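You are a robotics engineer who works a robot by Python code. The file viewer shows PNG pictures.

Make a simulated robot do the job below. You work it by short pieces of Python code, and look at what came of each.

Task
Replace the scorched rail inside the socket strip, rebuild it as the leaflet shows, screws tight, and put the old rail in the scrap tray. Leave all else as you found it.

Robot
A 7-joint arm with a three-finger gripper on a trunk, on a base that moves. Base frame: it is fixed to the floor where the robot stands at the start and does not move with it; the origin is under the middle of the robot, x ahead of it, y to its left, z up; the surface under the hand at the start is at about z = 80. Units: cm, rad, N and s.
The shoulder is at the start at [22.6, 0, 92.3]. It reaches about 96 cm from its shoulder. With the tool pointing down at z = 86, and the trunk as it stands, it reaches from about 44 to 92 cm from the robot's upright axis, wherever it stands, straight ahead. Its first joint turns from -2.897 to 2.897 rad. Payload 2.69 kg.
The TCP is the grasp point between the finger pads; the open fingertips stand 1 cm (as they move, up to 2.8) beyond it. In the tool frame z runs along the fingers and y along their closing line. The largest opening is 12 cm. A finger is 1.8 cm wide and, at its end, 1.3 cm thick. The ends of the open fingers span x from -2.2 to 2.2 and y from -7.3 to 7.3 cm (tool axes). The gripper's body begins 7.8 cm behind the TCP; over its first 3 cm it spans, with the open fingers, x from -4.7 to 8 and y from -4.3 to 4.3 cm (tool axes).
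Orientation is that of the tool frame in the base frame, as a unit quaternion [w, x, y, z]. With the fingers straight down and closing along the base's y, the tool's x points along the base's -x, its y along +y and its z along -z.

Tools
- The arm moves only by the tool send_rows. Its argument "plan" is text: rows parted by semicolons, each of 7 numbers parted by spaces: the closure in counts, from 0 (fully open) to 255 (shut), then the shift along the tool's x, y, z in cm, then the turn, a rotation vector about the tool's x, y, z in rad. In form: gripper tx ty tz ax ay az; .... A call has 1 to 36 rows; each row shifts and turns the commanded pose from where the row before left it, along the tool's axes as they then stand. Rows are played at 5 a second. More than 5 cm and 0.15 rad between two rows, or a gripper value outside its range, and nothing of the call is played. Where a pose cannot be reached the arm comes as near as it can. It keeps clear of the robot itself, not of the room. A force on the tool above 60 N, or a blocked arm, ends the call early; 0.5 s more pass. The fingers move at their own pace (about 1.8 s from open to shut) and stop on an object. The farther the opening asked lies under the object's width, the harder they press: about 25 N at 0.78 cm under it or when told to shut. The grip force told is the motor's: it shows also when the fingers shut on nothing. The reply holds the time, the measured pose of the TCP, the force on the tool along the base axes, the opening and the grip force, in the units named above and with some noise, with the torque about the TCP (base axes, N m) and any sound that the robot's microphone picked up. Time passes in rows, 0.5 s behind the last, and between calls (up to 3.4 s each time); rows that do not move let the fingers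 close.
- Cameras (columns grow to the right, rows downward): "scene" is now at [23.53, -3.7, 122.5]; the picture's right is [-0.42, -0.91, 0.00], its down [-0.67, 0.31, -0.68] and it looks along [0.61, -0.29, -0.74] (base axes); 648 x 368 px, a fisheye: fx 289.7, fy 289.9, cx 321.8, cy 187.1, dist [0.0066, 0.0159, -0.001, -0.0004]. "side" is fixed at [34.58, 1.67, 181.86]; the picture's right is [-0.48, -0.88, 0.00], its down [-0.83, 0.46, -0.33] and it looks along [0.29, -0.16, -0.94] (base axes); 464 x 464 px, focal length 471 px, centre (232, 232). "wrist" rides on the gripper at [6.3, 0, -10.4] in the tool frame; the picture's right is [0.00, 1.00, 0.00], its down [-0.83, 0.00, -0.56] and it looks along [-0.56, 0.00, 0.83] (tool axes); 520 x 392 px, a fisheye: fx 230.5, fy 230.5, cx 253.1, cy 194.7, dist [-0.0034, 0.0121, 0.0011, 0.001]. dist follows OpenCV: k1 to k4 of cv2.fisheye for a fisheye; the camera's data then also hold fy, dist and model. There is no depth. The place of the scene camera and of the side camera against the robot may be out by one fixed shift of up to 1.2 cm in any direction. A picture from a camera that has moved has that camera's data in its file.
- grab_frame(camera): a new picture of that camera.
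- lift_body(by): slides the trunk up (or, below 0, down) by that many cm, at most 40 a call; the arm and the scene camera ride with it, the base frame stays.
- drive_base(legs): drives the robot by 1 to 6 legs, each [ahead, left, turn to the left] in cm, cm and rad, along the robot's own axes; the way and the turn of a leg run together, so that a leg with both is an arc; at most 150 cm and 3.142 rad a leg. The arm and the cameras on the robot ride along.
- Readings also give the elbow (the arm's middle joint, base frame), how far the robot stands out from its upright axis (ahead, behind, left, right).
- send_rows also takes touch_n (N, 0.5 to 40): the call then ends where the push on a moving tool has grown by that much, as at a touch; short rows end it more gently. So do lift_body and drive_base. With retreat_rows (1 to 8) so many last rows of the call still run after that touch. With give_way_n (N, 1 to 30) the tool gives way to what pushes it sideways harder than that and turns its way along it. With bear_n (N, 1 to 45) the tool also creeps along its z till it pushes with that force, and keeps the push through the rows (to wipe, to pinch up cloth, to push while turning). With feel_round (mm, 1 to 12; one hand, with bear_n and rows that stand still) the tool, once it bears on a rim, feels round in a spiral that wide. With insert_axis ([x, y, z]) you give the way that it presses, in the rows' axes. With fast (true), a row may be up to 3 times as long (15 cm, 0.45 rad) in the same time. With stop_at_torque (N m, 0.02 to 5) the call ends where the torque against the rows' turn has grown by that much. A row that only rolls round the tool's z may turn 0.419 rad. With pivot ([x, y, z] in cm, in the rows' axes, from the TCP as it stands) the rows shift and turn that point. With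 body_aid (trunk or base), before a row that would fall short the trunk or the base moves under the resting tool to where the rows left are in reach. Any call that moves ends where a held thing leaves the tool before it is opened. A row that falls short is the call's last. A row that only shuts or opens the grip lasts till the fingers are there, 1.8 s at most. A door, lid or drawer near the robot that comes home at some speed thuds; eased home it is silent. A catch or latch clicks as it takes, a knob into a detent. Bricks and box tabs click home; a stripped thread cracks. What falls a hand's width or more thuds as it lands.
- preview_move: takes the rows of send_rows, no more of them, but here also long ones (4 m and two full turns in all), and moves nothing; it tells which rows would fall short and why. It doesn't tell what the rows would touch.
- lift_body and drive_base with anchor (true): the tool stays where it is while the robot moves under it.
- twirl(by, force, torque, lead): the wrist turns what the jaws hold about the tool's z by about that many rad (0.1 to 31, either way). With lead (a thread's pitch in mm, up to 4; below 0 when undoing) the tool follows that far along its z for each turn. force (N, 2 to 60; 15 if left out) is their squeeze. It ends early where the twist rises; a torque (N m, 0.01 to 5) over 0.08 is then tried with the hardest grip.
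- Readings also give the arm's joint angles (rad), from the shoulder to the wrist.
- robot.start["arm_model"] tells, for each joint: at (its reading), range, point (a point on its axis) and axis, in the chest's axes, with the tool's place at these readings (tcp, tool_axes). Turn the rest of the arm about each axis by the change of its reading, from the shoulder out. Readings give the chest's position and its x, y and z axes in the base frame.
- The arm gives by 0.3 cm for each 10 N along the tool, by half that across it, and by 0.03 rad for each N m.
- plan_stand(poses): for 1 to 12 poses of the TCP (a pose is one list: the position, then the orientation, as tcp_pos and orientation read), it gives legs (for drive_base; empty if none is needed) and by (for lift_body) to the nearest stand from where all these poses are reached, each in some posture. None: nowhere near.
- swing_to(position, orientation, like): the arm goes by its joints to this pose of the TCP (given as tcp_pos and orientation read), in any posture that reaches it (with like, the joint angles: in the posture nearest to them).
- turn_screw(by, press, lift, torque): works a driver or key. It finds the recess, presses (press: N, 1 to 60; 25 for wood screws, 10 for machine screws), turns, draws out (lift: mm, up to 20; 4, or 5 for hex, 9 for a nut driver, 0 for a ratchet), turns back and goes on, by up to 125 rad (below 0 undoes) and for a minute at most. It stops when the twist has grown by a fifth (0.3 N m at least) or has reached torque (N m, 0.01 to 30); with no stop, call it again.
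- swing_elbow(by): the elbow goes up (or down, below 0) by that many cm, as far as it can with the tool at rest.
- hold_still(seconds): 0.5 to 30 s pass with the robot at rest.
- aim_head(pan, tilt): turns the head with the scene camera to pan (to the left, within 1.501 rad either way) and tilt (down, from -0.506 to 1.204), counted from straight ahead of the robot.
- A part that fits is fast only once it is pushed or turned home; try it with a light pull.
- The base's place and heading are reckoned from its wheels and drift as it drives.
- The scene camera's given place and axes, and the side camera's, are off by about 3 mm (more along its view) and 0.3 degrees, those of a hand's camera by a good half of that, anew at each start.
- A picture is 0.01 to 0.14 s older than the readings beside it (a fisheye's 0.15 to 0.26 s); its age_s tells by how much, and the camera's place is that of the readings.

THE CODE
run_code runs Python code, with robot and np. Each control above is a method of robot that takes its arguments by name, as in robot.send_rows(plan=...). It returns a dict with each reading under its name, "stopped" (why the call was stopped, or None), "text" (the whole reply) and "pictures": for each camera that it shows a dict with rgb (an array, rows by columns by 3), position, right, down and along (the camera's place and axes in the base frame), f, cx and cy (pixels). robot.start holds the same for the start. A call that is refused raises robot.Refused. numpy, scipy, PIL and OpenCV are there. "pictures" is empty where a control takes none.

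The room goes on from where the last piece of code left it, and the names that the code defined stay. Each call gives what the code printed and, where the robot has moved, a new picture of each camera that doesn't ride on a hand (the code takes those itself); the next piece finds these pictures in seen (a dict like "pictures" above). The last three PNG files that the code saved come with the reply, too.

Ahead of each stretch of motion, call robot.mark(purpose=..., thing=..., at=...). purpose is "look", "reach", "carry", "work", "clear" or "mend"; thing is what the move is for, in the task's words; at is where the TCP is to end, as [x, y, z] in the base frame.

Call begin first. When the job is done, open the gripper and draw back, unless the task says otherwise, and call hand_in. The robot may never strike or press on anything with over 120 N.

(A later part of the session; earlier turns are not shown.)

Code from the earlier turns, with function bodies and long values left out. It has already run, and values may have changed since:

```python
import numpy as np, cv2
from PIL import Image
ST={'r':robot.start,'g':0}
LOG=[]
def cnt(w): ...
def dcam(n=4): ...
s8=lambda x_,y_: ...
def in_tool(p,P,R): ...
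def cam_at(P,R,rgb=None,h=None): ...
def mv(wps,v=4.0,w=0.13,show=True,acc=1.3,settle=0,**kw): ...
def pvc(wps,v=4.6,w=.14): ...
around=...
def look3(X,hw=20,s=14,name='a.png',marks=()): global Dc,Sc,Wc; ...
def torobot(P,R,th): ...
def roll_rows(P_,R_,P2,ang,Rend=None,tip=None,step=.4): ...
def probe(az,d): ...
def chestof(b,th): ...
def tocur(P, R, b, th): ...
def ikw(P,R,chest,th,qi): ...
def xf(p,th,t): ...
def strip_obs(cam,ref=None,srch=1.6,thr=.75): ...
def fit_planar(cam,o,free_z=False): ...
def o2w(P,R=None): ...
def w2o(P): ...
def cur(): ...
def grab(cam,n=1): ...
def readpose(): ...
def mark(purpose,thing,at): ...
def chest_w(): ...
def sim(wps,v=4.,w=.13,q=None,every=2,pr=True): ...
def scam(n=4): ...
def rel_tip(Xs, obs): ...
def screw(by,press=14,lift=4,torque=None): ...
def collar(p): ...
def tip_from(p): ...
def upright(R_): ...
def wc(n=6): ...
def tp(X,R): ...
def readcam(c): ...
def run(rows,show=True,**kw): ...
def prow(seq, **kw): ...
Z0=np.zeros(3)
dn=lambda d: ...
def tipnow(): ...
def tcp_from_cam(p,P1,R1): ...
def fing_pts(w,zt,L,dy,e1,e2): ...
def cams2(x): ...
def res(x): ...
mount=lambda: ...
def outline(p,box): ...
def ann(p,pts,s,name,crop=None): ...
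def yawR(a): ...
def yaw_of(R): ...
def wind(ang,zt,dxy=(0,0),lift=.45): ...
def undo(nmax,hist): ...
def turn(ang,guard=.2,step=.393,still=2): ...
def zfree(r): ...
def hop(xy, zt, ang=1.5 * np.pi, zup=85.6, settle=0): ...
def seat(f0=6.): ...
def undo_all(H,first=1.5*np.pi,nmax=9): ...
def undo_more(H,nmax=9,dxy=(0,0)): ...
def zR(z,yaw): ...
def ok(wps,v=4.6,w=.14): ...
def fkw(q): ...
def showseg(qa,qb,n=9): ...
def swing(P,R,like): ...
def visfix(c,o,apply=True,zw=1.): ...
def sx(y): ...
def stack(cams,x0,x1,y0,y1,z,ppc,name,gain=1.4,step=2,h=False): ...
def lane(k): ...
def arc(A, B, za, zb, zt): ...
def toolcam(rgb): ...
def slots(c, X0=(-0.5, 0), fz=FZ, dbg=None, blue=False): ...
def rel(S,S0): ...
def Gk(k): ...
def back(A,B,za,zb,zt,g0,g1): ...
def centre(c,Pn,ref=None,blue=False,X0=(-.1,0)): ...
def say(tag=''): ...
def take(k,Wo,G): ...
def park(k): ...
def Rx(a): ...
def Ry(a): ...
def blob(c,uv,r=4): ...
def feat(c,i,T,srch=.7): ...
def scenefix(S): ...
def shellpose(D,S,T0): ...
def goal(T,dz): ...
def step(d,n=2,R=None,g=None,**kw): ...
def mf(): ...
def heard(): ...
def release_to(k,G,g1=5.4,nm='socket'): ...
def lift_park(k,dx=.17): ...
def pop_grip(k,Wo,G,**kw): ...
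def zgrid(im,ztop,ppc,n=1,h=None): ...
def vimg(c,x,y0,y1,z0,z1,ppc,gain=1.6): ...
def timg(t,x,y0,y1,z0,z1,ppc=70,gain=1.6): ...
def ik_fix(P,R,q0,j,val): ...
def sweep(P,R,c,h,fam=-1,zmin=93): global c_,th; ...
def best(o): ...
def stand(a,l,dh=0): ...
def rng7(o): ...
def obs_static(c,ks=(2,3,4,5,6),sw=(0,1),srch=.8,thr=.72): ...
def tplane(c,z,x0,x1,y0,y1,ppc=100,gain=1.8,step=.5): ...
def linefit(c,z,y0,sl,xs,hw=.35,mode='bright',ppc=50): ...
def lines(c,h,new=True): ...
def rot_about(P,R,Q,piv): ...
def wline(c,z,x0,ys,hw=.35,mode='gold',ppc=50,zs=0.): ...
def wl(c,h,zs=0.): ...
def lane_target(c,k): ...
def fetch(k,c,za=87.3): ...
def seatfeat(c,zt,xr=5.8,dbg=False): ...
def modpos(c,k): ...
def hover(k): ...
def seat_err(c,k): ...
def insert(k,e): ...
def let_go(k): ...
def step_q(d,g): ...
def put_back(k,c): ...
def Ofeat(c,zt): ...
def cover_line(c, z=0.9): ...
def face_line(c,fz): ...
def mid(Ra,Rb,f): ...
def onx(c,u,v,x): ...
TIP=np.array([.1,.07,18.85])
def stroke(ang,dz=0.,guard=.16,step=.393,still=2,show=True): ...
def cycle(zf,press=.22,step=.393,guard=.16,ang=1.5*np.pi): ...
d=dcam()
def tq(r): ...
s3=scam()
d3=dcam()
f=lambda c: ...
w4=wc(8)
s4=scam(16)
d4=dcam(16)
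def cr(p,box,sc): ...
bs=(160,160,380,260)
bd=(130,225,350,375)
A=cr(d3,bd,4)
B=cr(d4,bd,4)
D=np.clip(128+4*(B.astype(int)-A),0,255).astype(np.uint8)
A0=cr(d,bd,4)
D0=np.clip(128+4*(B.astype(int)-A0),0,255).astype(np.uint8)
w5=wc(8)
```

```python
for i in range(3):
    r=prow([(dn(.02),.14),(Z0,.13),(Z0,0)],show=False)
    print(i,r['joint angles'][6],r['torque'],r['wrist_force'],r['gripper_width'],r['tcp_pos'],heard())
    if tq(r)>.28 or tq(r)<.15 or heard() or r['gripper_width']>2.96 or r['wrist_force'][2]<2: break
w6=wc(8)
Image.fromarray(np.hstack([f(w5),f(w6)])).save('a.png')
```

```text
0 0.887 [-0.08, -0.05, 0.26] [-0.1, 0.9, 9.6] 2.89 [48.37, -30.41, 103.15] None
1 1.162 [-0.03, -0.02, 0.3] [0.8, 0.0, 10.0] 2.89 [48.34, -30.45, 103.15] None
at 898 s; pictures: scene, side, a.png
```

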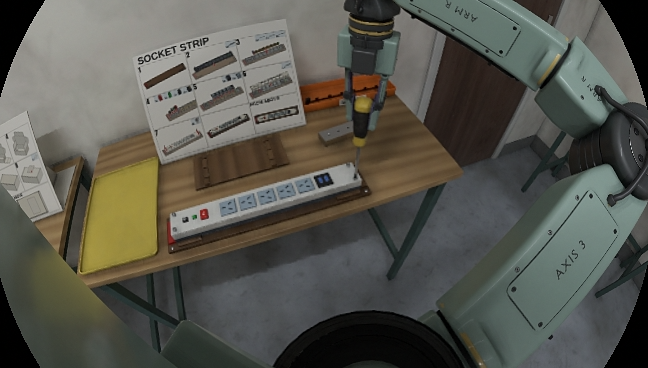

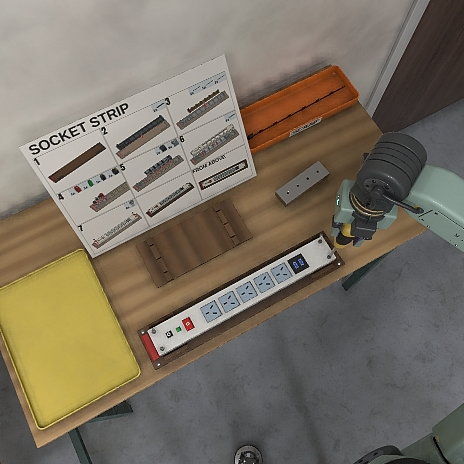

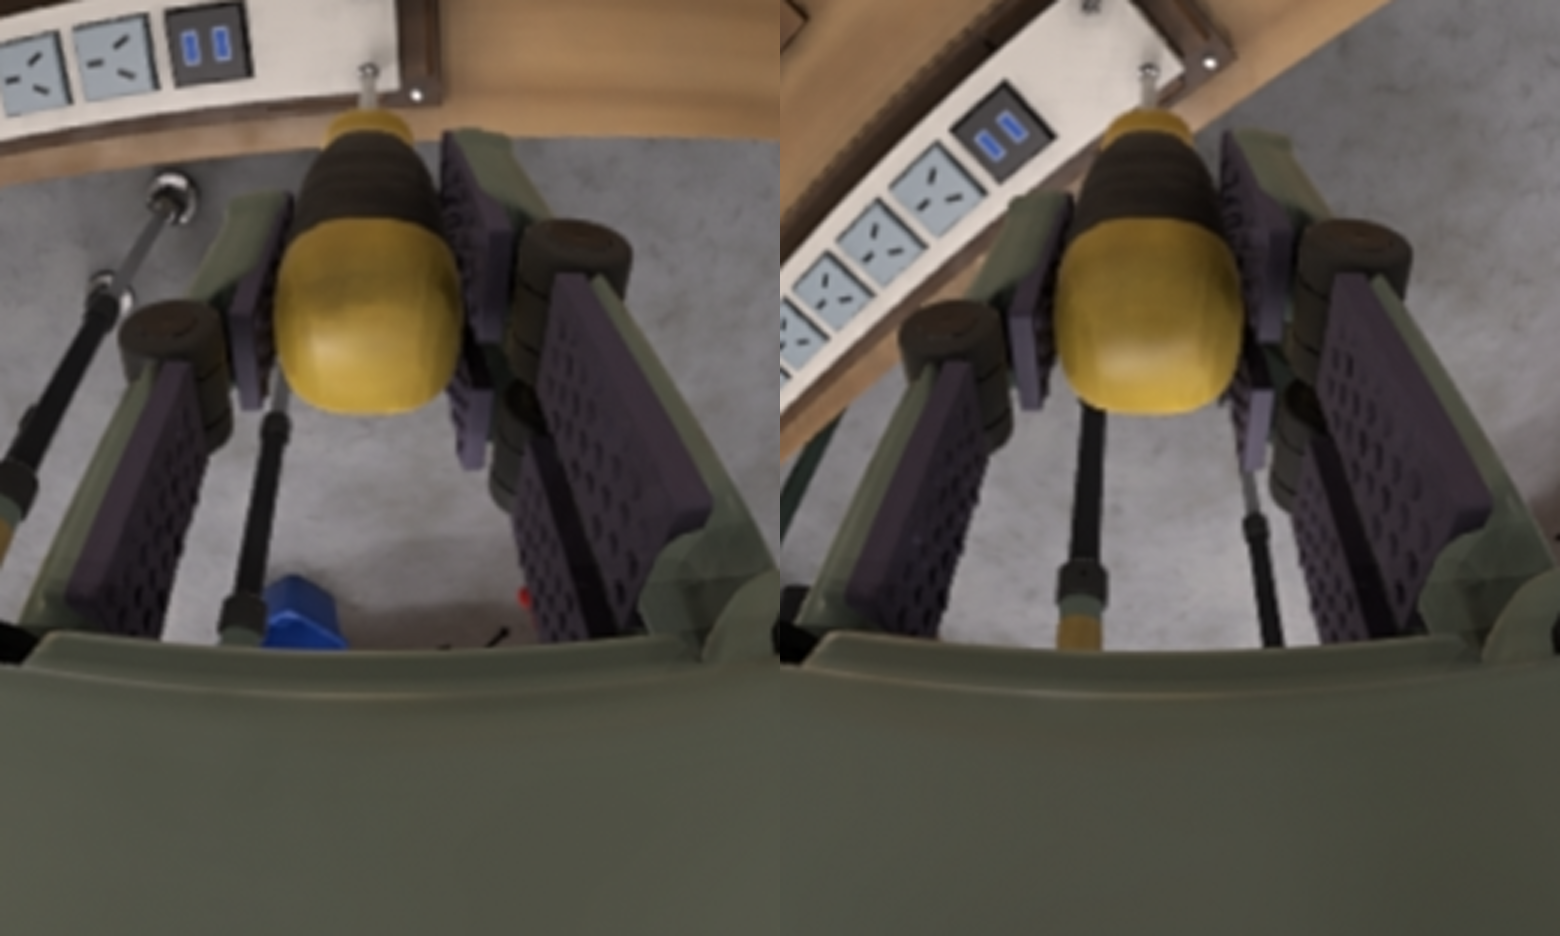

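```python
tA=tipnow();print('tracked tip',tA,'mean F',[l['wrist_force'] for l in LOG[-6:]])
def hop2(xy,zt,ang,zup=85.7,settle=3,relief=-.06):
    t=tipnow();d=np.r_[np.array(xy)-t[:2],0];m=max(2,int(np.ceil(np.linalg.norm(d)/1.3)))
    seq=[(dn(-(zup-t[2])*.25),relief),(dn(-(zup-t[2])*.4),0),(dn(-(zup-t[2])*.35),0)]+[(d/m,-.14)]*m
    a=ang-relief+.14*m;n=int(np.ceil(abs(a)/.41));seq+=[(Z0,a/n)]*n+[(dn((zup-zt)*f_),0) for f_ in (.6,.4)]+[(Z0,0)]*settle
    return prow(seq)
XB=tA[:2]+np.array([3.81,.02])
mark('reach','screw B of the socket strip',np.r_[XB,85.15+18.85])
r=hop2(XB,85.15,-2.48-ST['r']['joint angles'][6])
print(heard(),tipnow(),readpose()[0]+readpose()[1]@TIP)
w=wc(8);s=scam(8);d=dcam(8)
SB=np.array([52.66,-29.68,84.8])
Image.fromarray(np.hstack([around(w,SB,20,15,marks=[SB]),around(s,SB,20,15,marks=[SB]),around(d,SB,20,15,marks=[SB])])).save('a.png')
Image.fromarray(np.hstack([around(w,SB,20,15),around(s,SB,20,15),around(d,SB,20,15)])).save('b.png')
o=strip_obs(w);print(len(o))
if len(o)>=3: visfix(w,o,False)
```

```text
tracked tip [ 48.87  -29.726  83.683] mean F [[-1.0, -1.0, 9.7], [-0.2, -1.1, 10.4], [0.2, -0.3, 10.3], [-0.7, 0.3, 7.2], [-0.1, 0.9, 9.6], [0.8, 0.0, 10.0]]
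t 901.8 F [0.3, 0.17, -0.85] T [-0.01, -0.03, 0.01] w 2.89 q [0.546, 1.902, -1.185, 1.723, -1.173, 1.88, -2.456] z 104.08 stop: None []
None [ 52.68  -29.706  85.15 ] [ 52.534 -29.741  85.227]
crop (233, 82) 15
crop (328, 144) 15
crop (299, 220) 15
crop (233, 82) 15
crop (328, 144) 15
crop (299, 220) 15
8
visual fix [ 0.016 -0.006 -0.05 ] turn 0.0094 e 0.04 8
at 902 s; pictures: scene, side, a.png, b.png
```

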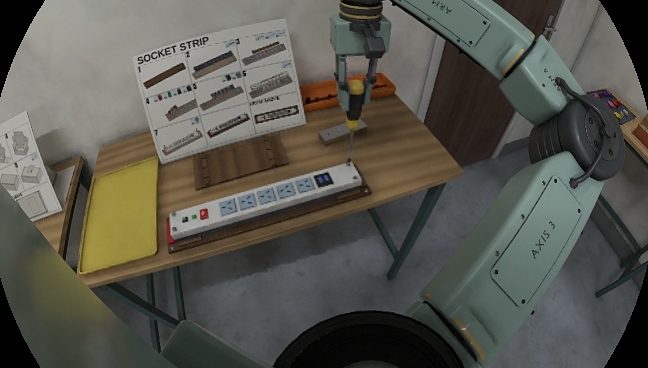

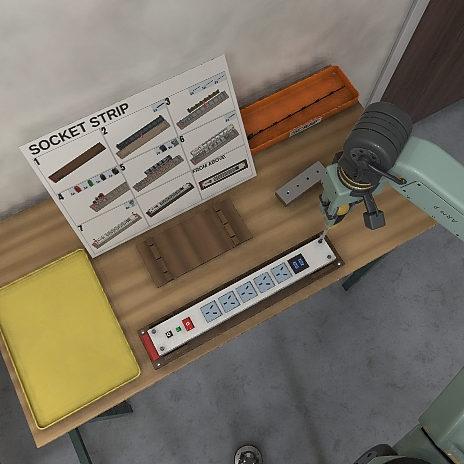

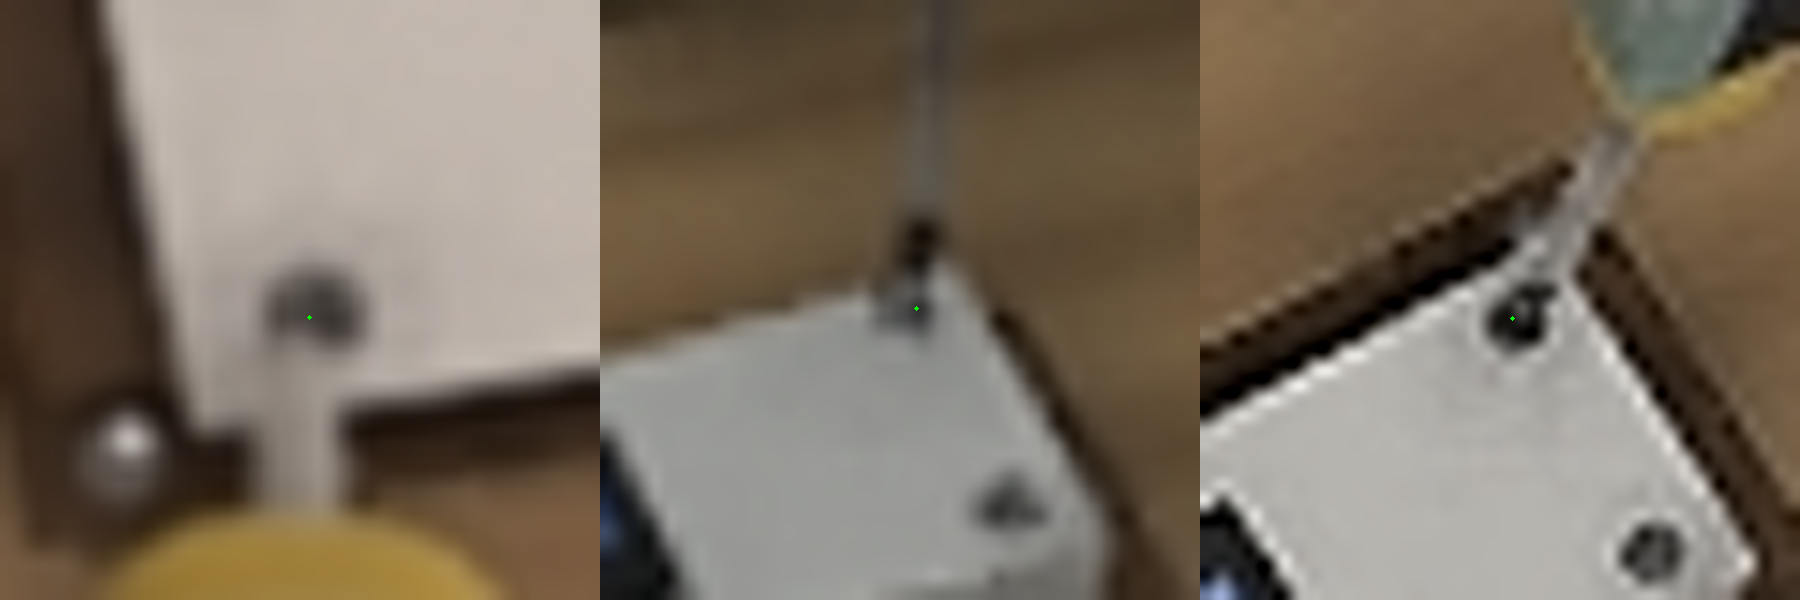

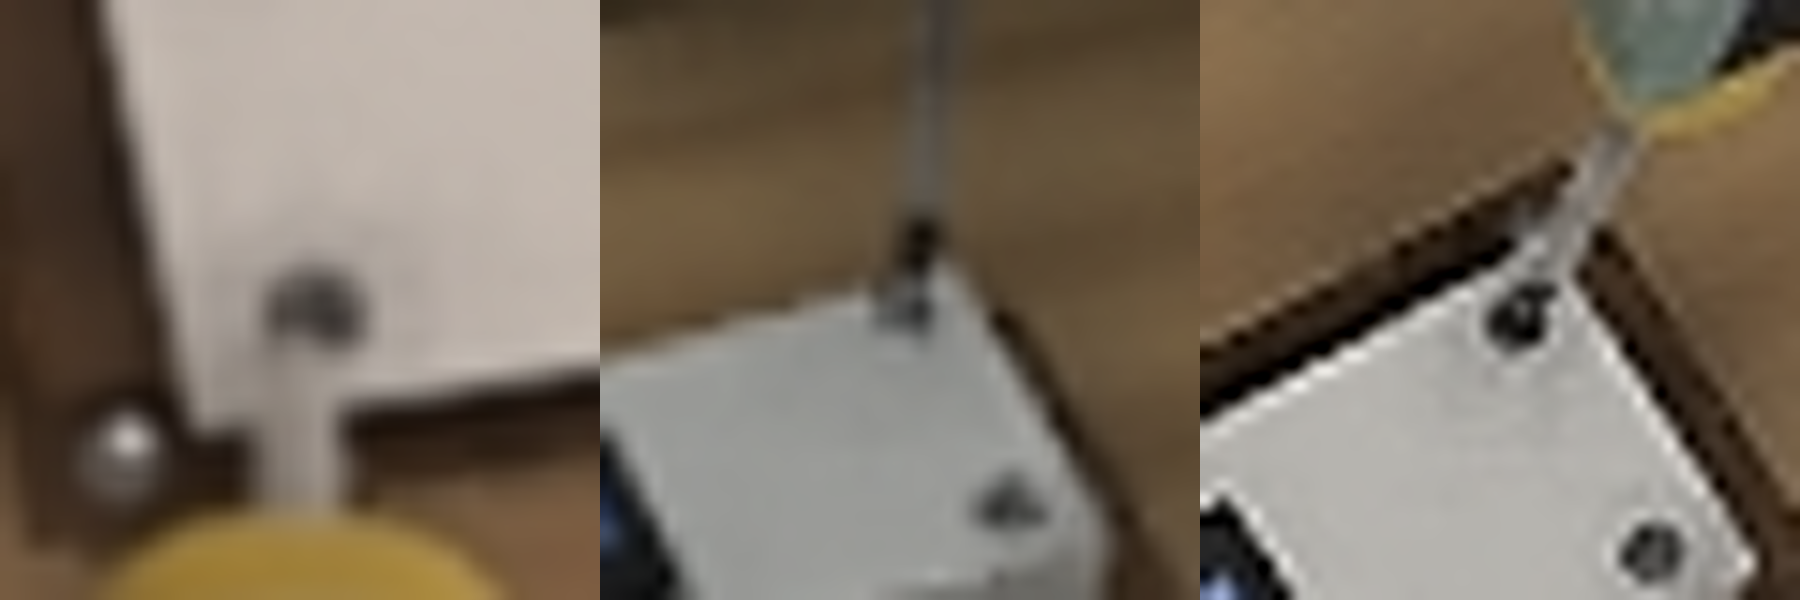

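```python
print(ST['C'][1].round(2), s['right'])
mark('work','screw B of the socket strip',ST['C'][0]-[0,0,.7])
r=prow([(np.array([-.1,.07,-.15]),0)]+[(dn(.15),0)]*4+[(Z0,0)]*2)
print('tracked',tipnow(),'read',readpose()[0]+readpose()[1]@TIP,'free',zfree(r))
```

```text
[[-0.98  0.18  0.  ]
 [ 0.18  0.98 -0.01]
 [-0.   -0.   -1.  ]] [-0.343 -0.939 -0.003]
t 903.5 F [0.26, 0.0, 4.28] T [-0.04, -0.1, -0.01] w 2.89 q [0.55, 1.894, -1.187, 1.742, -1.178, 1.869, -2.445] z 103.42 stop: None []
tracked [ 52.58  -29.636  84.4  ] read [ 52.527 -29.598  84.591] free 84.56266666666663
at 904 s; pictures: scene, side
```

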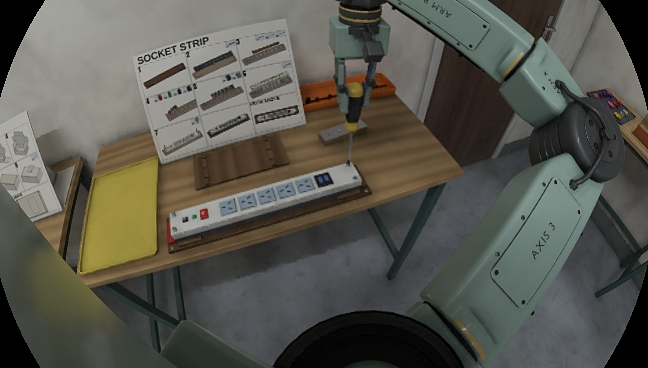

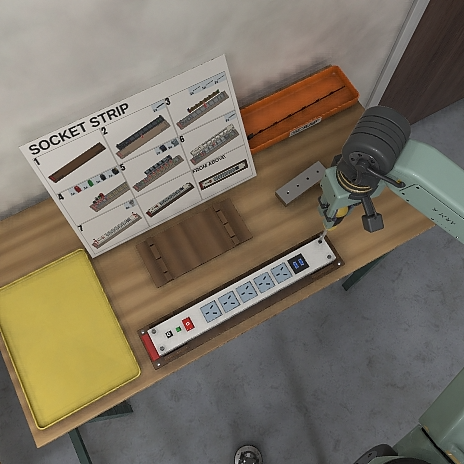

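```python
r=stroke(1.5*np.pi,.15,guard=.16);zf=zfree(r);print(heard())
w=wc(6);s=scam(6);d=dcam(6)
Image.fromarray(np.hstack([around(w,SB,20,15),around(s,SB,20,15),around(d,SB,20,15)])).save('b.png')
```

```text
t 906.4 F [1.09, 0.13, 5.15] T [0.03, -0.12, 0.0] w 2.89 q [0.609, 2.032, -1.295, 1.749, -1.066, 1.724, 2.201] z 103.34 stop: None []
   free height 84.442 read tip [ 52.59 -29.65  84.48]
None
crop (232, 83) 15
crop (328, 144) 15
crop (299, 220) 15
at 906 s; pictures: scene, side, b.png
```

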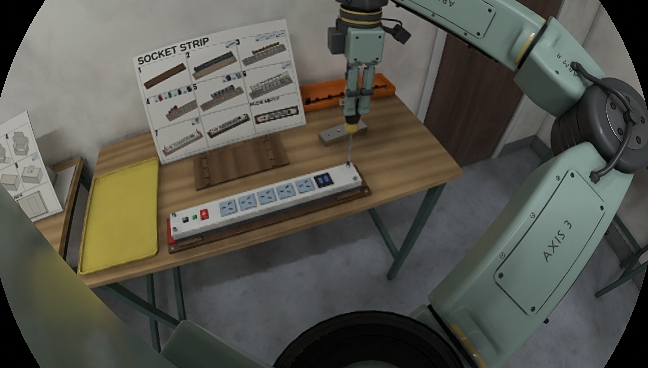

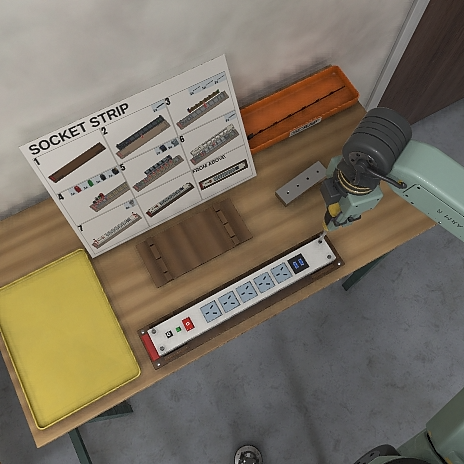

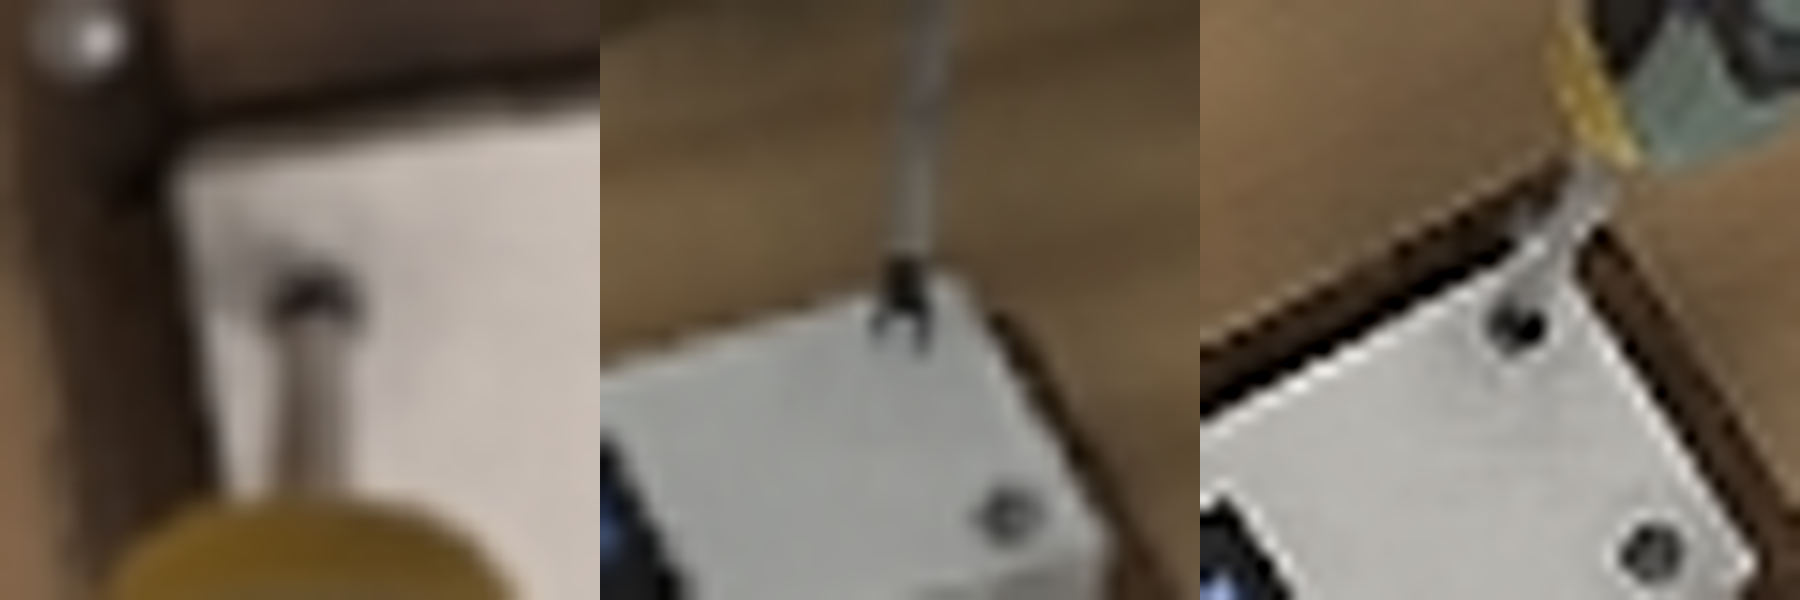

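```python
def drive(n,zf,press=.22,step=.393,guard=.16):
    for i in range(n):
        r,z=cycle(zf,press=press,step=step,guard=guard)
        hs=[l.get('heard') for l in LOG[-2:] if l.get('heard')]
        if r['stopped'] or hs: print('STOP',r['stopped'],hs);return r,zf
        if abs(z-(zf-.052))>.2 or np.abs(mf()[:2]).max()>2.5 or r['gripper_width']>2.95: print('ODD',z,zf);return r,z
        zf=.5*(z+zf-.052)
    return r,zf
r,zf=drive(5,zf);print(zf)
w=wc(6);s=scam(6);d=dcam(6)
Image.fromarray(np.hstack([around(w,SB,20,15),around(s,SB,20,15),around(d,SB,20,15)])).save('b.png')
```

```text
t 913.0 F [0.27, 0.01, 5.05] T [-0.03, -0.05, -0.01] w 2.89 q [0.599, 2.025, -1.295, 1.747, -1.073, 1.737, 2.211] z 103.3 stop: None []
   free height 84.358 read tip [ 52.57 -29.78  84.46]
t 919.8 F [0.07, 0.16, 4.7] T [-0.01, 0.02, 0.01] w 2.89 q [0.599, 2.028, -1.293, 1.745, -1.073, 1.738, 2.208] z 103.24 stop: None []
   free height 84.278 read tip [ 52.45 -29.68  84.38]
t 926.0 F [-0.3, -0.31, 0.57] T [-0.09, 0.11, -0.01] w 2.89 q [0.59, 2.026, -1.299, 1.737, -1.073, 1.744, 2.206] z 103.22 stop: None []
   free height 84.067 read tip [ 52.51 -29.64  84.36]
t 932.5 F [0.42, -0.72, 2.69] T [-0.08, -0.03, 0.04] w 2.89 q [0.595, 2.025, -1.295, 1.747, -1.075, 1.738, 2.211] z 103.17 stop: None []
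   free height 83.995 read tip [ 52.49 -29.68  84.28]
t 939.0 F [0.3, -0.14, 2.61] T [0.03, -0.05, -0.02] w 2.89 q [0.6, 2.023, -1.297, 1.745, -1.072, 1.735, 2.213] z 103.08 stop: None []
   free height 83.885 read tip [ 52.59 -29.55  84.23]
83.9419999999999
crop (232, 84) 15
crop (328, 144) 15
crop (299, 220) 15
at 939 s; pictures: scene, side, b.png
```

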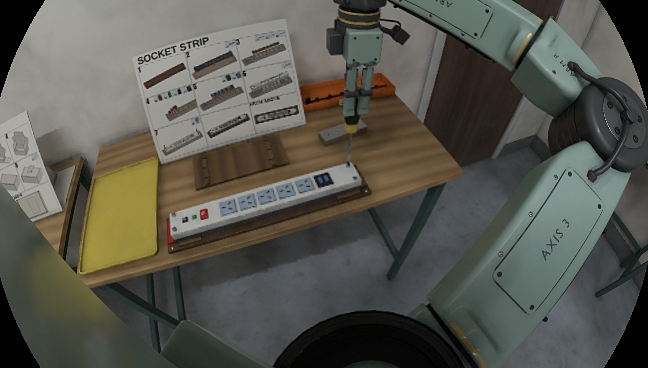

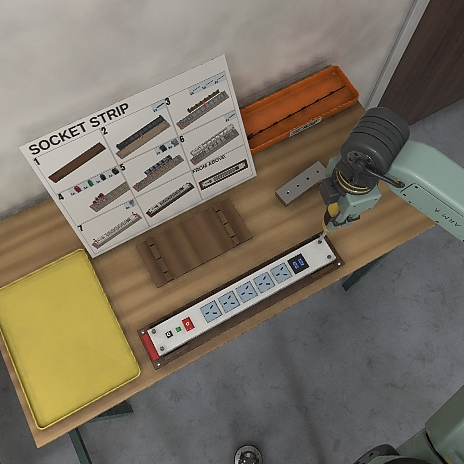

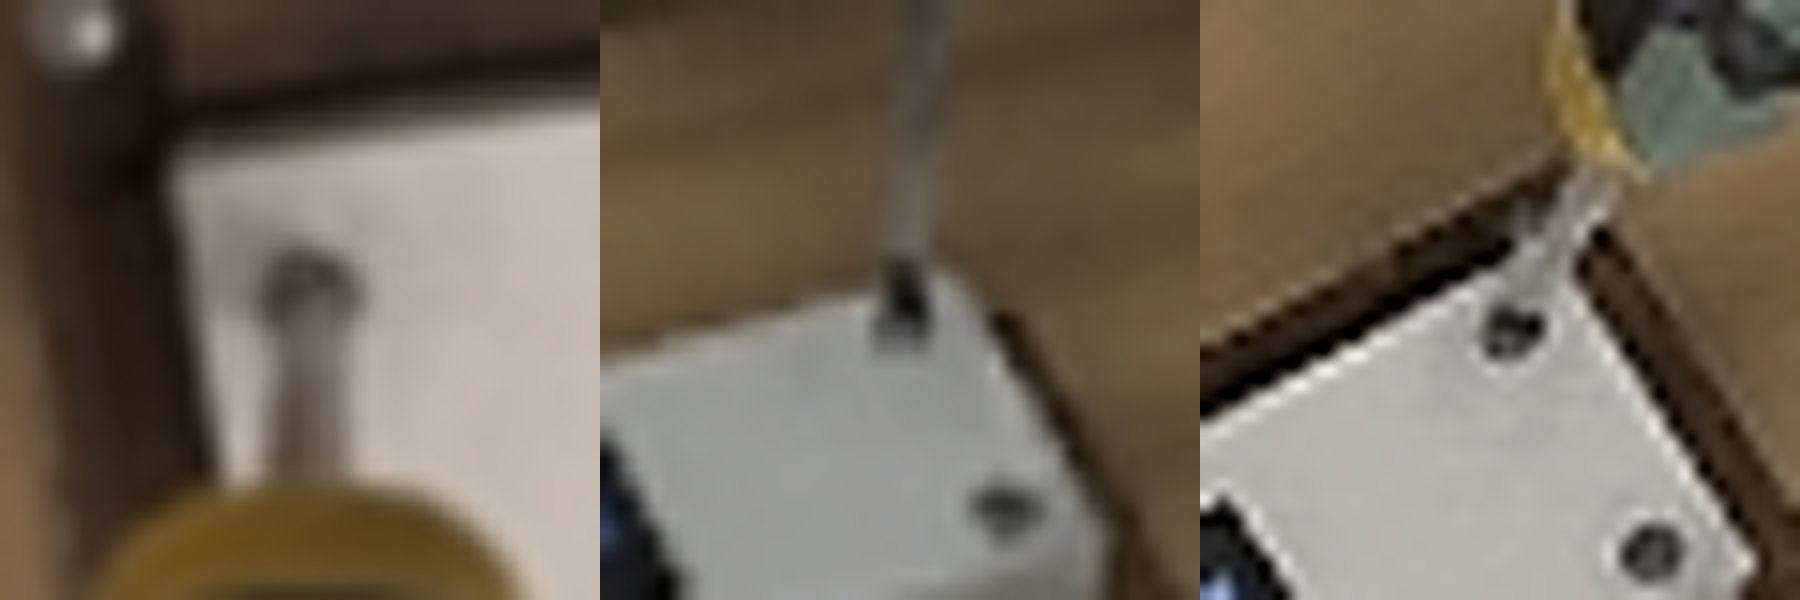

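```python
zf=83.9
r,z=cycle(zf,press=.32,step=.35,guard=.27);print(z,[l.get('heard') for l in LOG[-2:]],r['stopped'],r['torque'])
```

```text
t 945.8 F [-0.16, 0.65, 6.71] T [0.05, 0.14, 0.05] w 2.89 q [0.6, 2.03, -1.3, 1.745, -1.07, 1.731, 2.199] z 103.0 stop: None []
   free height 83.772 read tip [ 52.54 -29.64  84.13]
83.77166666666675 [None, None] None [0.05, 0.14, 0.05]
at 946 s; pictures: scene, side
```

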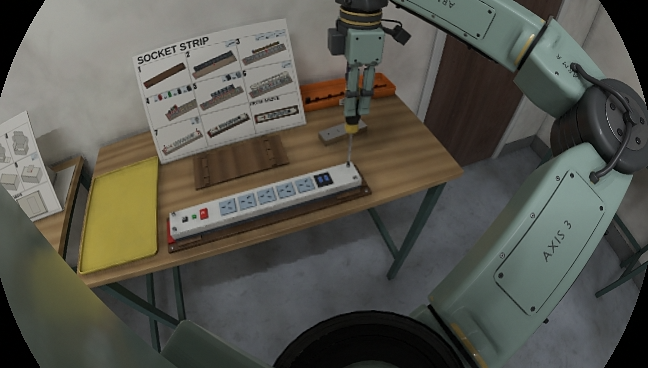

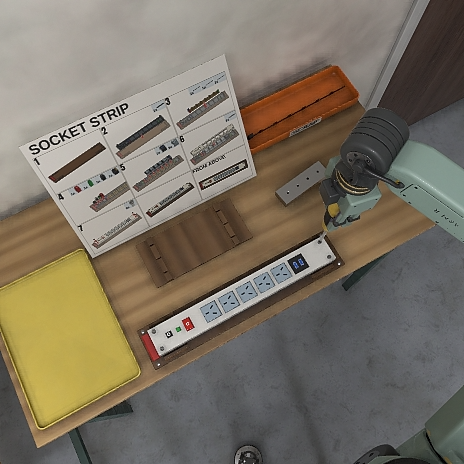

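```python
r,z=cycle(z,press=.32,step=.22,guard=.29);print(z,[l.get('heard') for l in LOG[-2:]],r['stopped'],r['torque']);print(r['text'])
w=wc(6);s=scam(6);d=dcam(6)
Image.fromarray(np.hstack([around(w,SB,20,15),around(s,SB,20,15),around(d,SB,20,15)])).save('b.png')
Image.fromarray(np.hstack([f(w6),f(w)])).save('a.png')
```

```text
t 953.9 F [0.6, -0.2, 0.2] T [-0.04, -0.03, -0.01] w 2.89 q [0.604, 2.016, -1.285, 1.754, -1.082, 1.742, -0.096] z 103.14 stop: stopped in row 12: the torque grew by the amount asked; the commanded pose is now the measured one []
   free height 84.267 read tip [ 52.74 -29.63  84.24]
84.2667008324651 [None, None] stopped in row 12: the torque grew by the amount asked; the commanded pose is now the measured one [-0.04, -0.03, -0.01]
time_s: 953.9
tcp_pos: [52.34, -30.66, 103.14]
orientation: [0.003, 0.965, 0.263, 0.002]
wrist_force: [0.6, -0.2, 0.2]
torque: [-0.04, -0.03, -0.01]
gripper_width: 2.89
grip_force: 25.7
joint angles: [0.604, 2.016, -1.285, 1.754, -1.082, 1.742, -0.096]
elbow: [18.88, -42.67, 118.59]
joints allow a turn about the tool's z of: [3.142, -2.967]
trunk travel left (down, up): [-60.1, 1.2]
robot x, y, heading: [-4.7, 4.85, -0.819]
stands out: [69.5, 30.6, 30.6, 30.6]
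chest position: [4.16, -4.0, 102.44]
chest axes: [[0.6805, -0.7328, -0.0001], [0.7328, 0.6805, 0.0], [0.0001, -0.0001, 1.0]]
head pan, tilt: [0.452, 0.901]
stops so far: 1, the hardest at 64 N
stopped in row 12: the torque grew by the amount asked; the commanded pose is now the measured one
crop (232, 84) 15
crop (328, 143) 15
crop (299, 220) 15
at 954 s; pictures: scene, side, b.png, a.png
```

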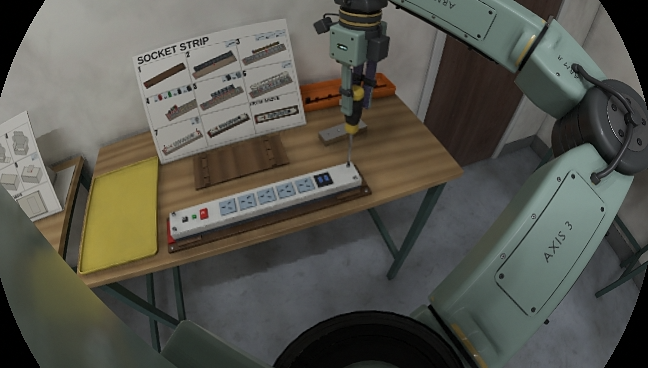

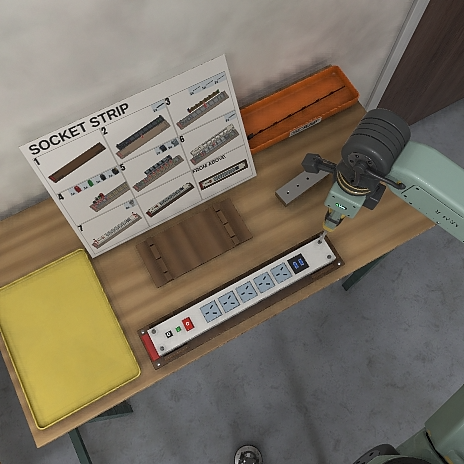

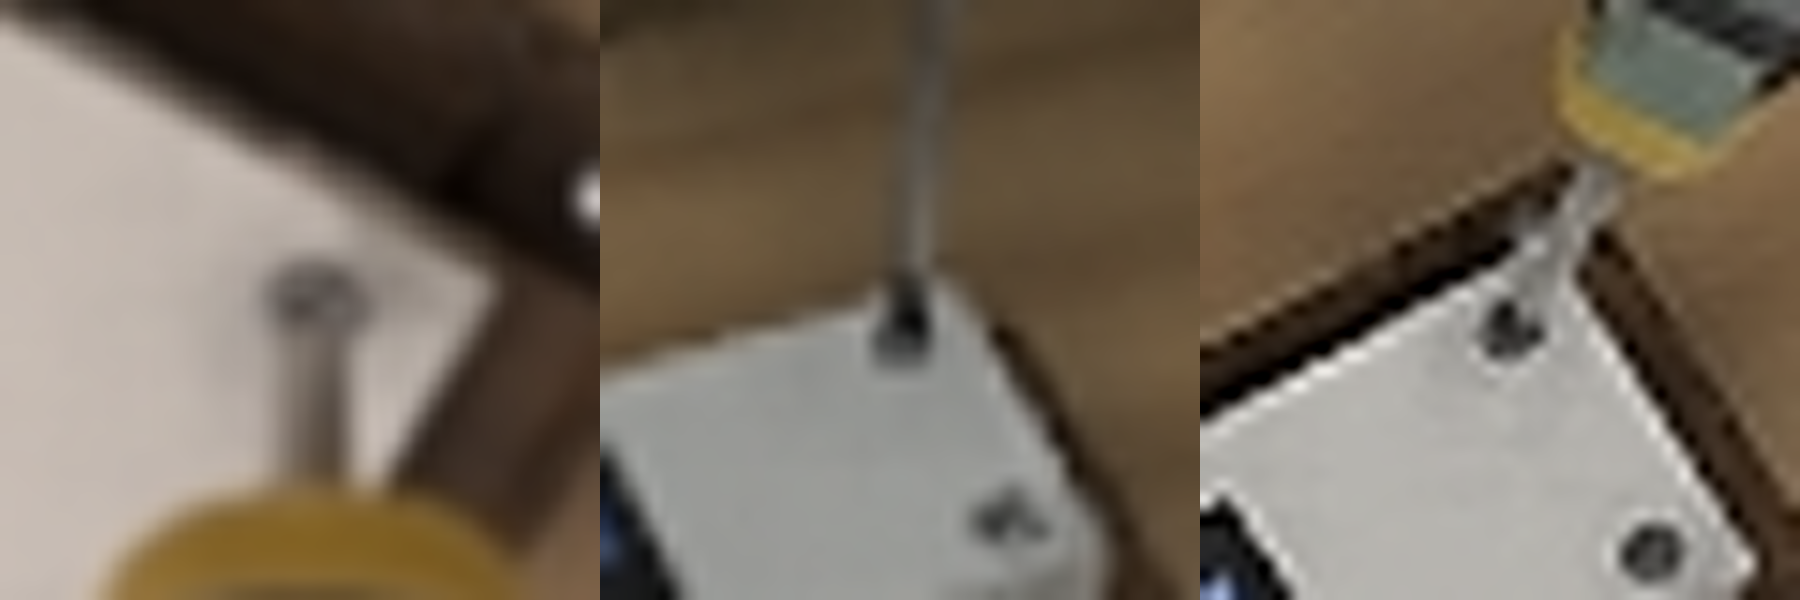

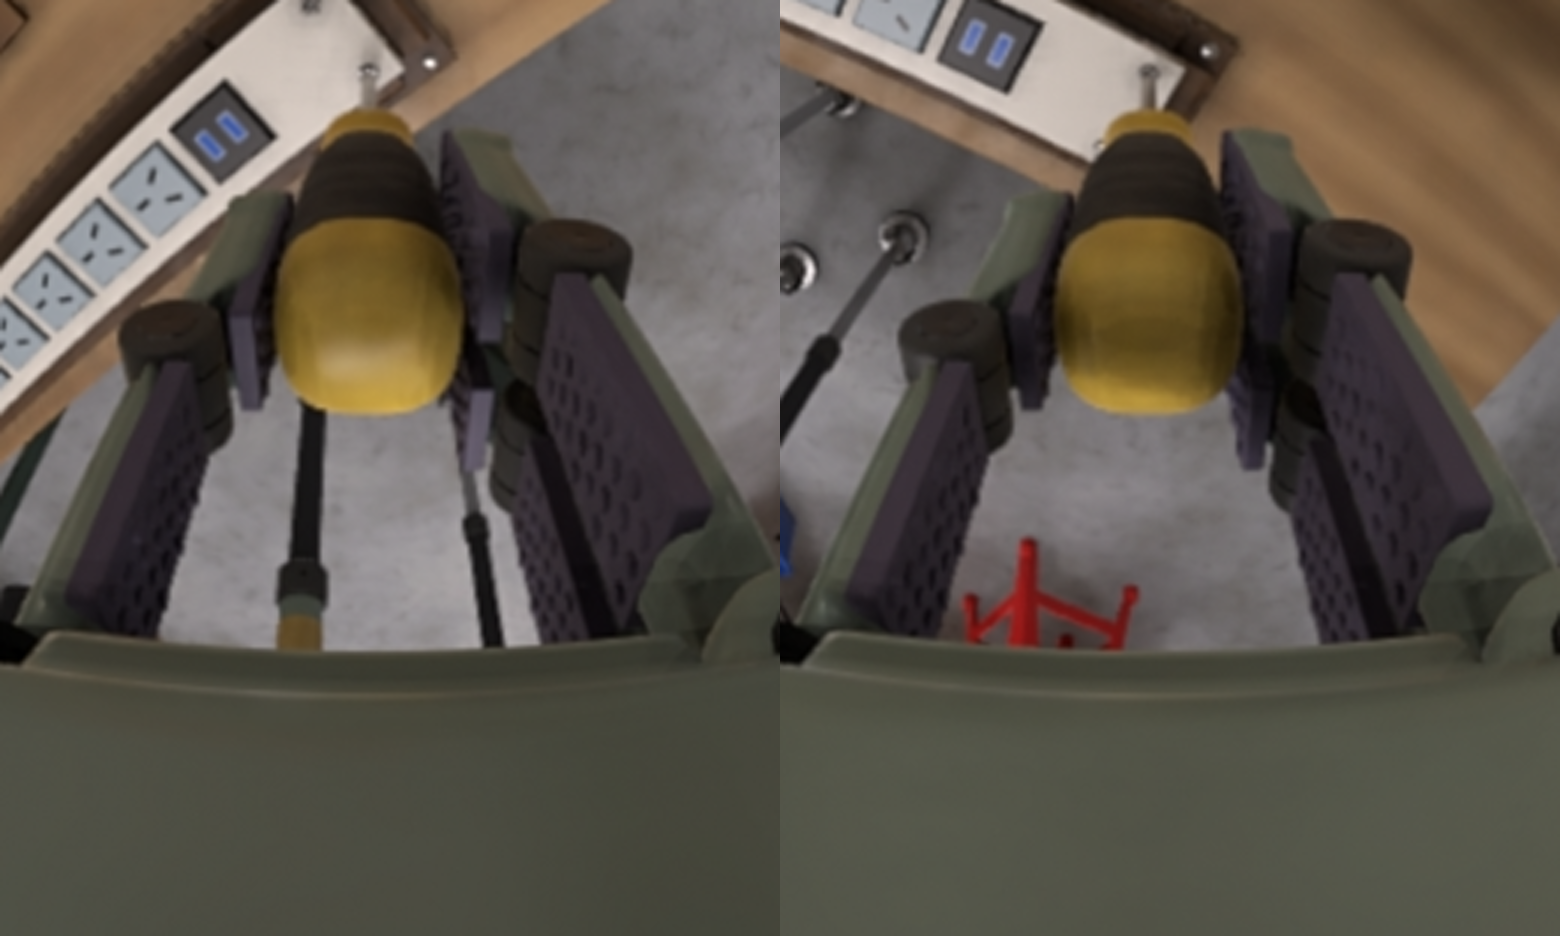

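```python
P,R=ST['C'];t=tipnow();yaw=np.arctan2(R[1,0],R[0,0]);print(t,yaw)
# screw places from the fixed cameras
SD=np.array([52.39,9.9,84.8]);SC=np.array([48.64,9.9,84.8])
Image.fromarray(np.vstack([np.hstack([around(s,X,14,20,marks=[X]),around(d,X,14,20,marks=[X])]) for X in (SD,SC)])).save('a.png')
def flight(X,dyaw,zt=85.3):
    t=tipnow();R=ST['C'][1];y0=np.arctan2(R[1,0],R[0,0])
    a=np.r_[t[:2],86.0];b=np.r_[X[:2],86.6]
    W=[tp(a,yawR(y0))]
    for f_,z in((.12,87.3),(.37,87.9),(.63,87.9),(.88,87.5)):
        W.append(tp(np.r_[a[:2]+(b[:2]-a[:2])*f_,z],yawR(y0+dyaw*f_)))
    W+=[tp(b,yawR(y0+dyaw)),tp(np.r_[X[:2],zt],yawR(y0+dyaw))]
    return W
W=flight(SD,3.2);q,mt=sim(W,v=4,w=.14,every=3);print(q,mt,ok(W))
```

```text
[ 52.745 -29.631  84.24 ] 0.5556736159246615
crop (159, 200) 20
crop (139, 317) 20
crop (160, 215) 20
crop (147, 334) 20
[ 0.59  2.03 -1.28  1.72 -1.07  1.76 -0.11] e 0.00 elbow [ 20. -42. 119.] tcp [ 52.6 -29.6 104.1]
[ 0.53  2.02 -1.22  1.73 -1.05  1.81 -0.32] e 0.00 elbow [ 21. -41. 119.] tcp [ 52.6 -26.  106. ]
[ 0.43  2.   -1.16  1.77 -1.06  1.85 -0.57] e 0.00 elbow [ 24. -40. 119.] tcp [ 52.6 -20.9 106.5]
[ 0.32  1.97 -1.13  1.79 -1.06  1.88 -0.83] e 0.00 elbow [ 28. -39. 118.] tcp [ 52.6 -15.9 106.7]
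[ 0.19  1.94 -1.1   1.8  -1.08  1.91 -1.1 ] e 0.00 elbow [ 31. -37. 117.] tcp [ 52.6 -10.9 106.8]
[ 0.05  1.91 -1.09  1.79 -1.1   1.93 -1.38] e 0.00 elbow [ 35. -34. 116.] tcp [ 52.6  -5.9 106.8]
[-0.09  1.89 -1.09  1.76 -1.13  1.96 -1.67] e 0.00 elbow [ 38. -31. 115.] tcp [ 52.6  -0.9 106.7]
[-0.24  1.87 -1.09  1.72 -1.18  1.98 -1.99] e 0.00 elbow [ 41. -26. 115.] tcp [ 52.5   4.2 106.4]
[-0.39  1.85 -1.11  1.65 -1.23  1.98 -2.3 ] e 0.00 elbow [ 43. -22. 114.] tcp [ 52.5   9.6 105.8]
[-0.39  1.82 -1.13  1.68 -1.25  1.97 -2.36] e 0.00 elbow [ 44. -22. 113.] tcp [ 52.5   9.9 104.2]
[-0.394  1.818 -1.125  1.683 -1.251  1.969 -2.355] 32.71745267261991 True
at 954 s; pictures: scene, side, a.png
```

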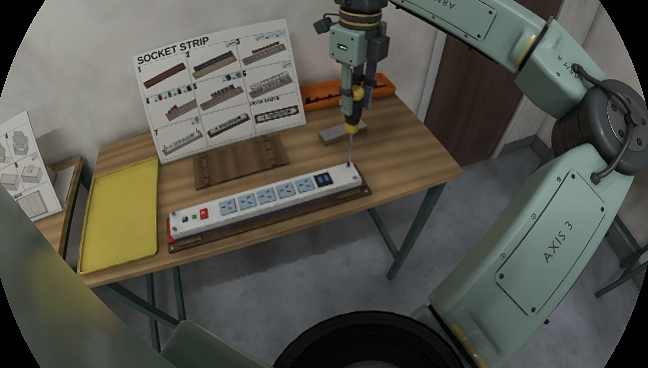

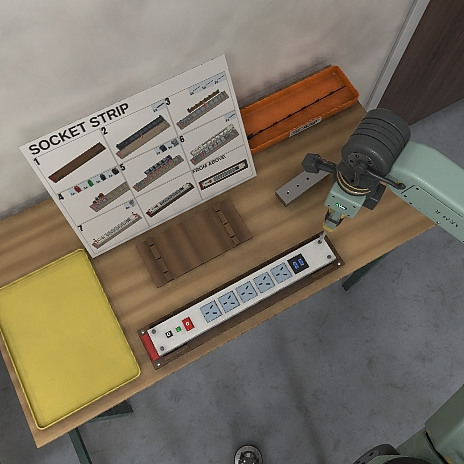

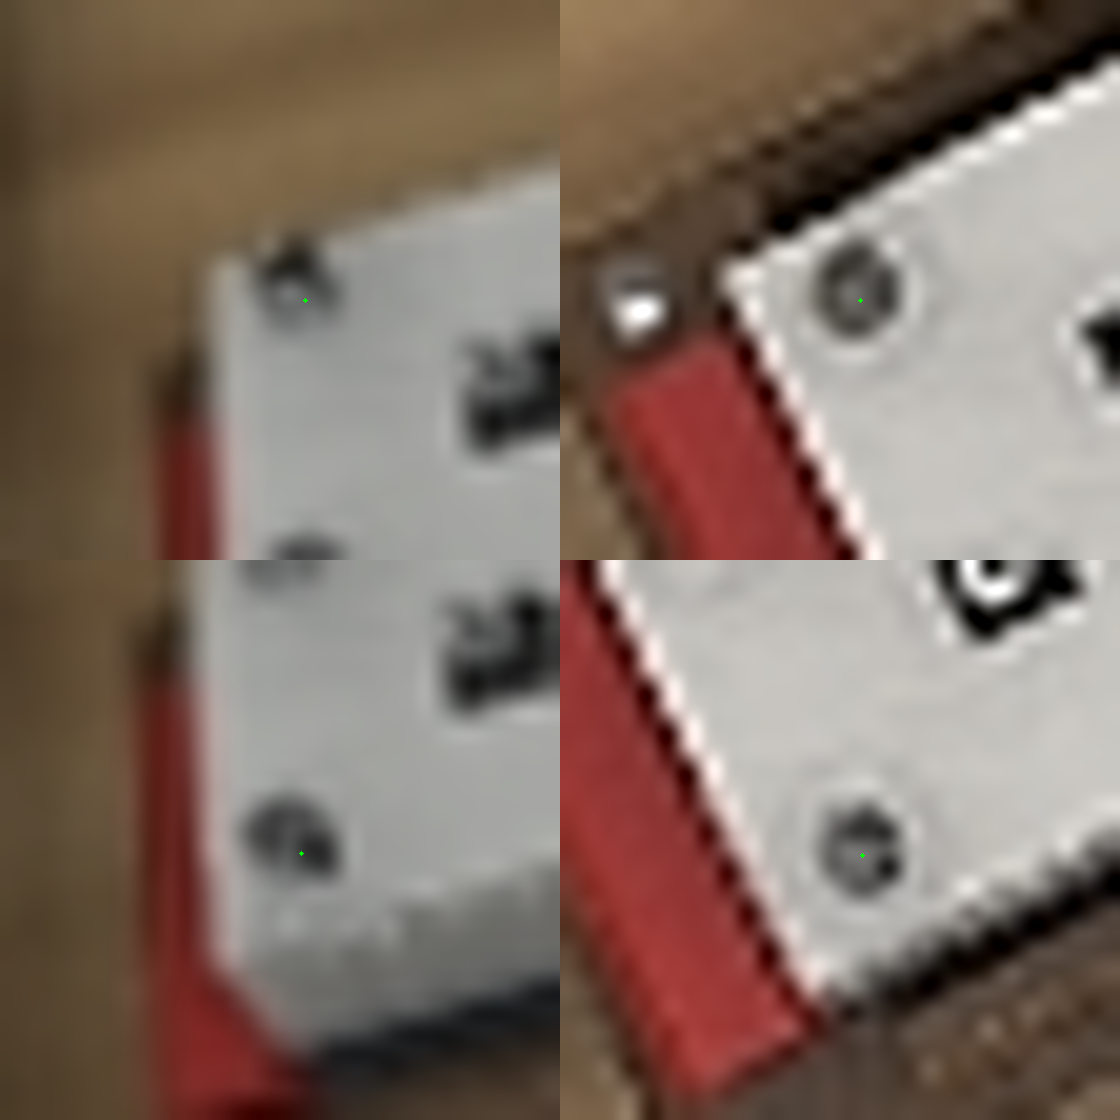

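```python
SD=np.array([52.47,9.95,84.8]);SC=np.array([48.69,9.92,84.8])
W=flight(SD+[.08,0,0],3.28,85.35)
mark('reach','screw D of the socket strip',W[-1][0])
r=mv(W,v=4,w=.14,settle=3)
w=wc(8);s=scam(8);d=dcam(8)
o=strip_obs(w);print(len(o))
if len(o)>=3: visfix(w,o,False)
print(tipnow(),ST['C'][1].round(2))
T=tipnow()
Image.fromarray(np.vstack([np.hstack([around(c,SD,20,15) for c in (w,s,d)]),np.hstack([around(c,SD,20,15,marks=[SD,T]) for c in (w,s,d)])])).save('a.png')
```

```text
t 960.0 tcp [53.42, 8.83, 104.08] q [-0.001, -0.327, 0.945, 0.0] F [-0.6, 0.6, -0.8] T [-0.01, 0.01, 0.02] w 2.89 gf 25.1 stop: None
    mean force: [0.04, -0.16, -0.85]
    joint angles: [-0.368, 1.883, -1.185, 1.677, -1.196, 1.901, -2.461]
    joints allow a turn about the tool's z of: [5.585, -0.524]
    stops so far: 1, the hardest at 64 N
    resid [-0.01  0.05 -0.1 ] [-0.8  2.2 -3.3]
5
visual fix [-0.535  0.062 -0.664] turn 0.0460 e 1.66 5
[52.55  9.95 85.35] [[-0.77 -0.64  0.  ]
 [-0.64  0.77  0.  ]
 [-0.    0.   -1.  ]]
crop (233, 82) 15
crop (153, 194) 15
crop (133, 311) 15
crop (233, 82) 15
crop (153, 194) 15
crop (133, 311) 15
at 960 s; pictures: scene, side, a.png
```

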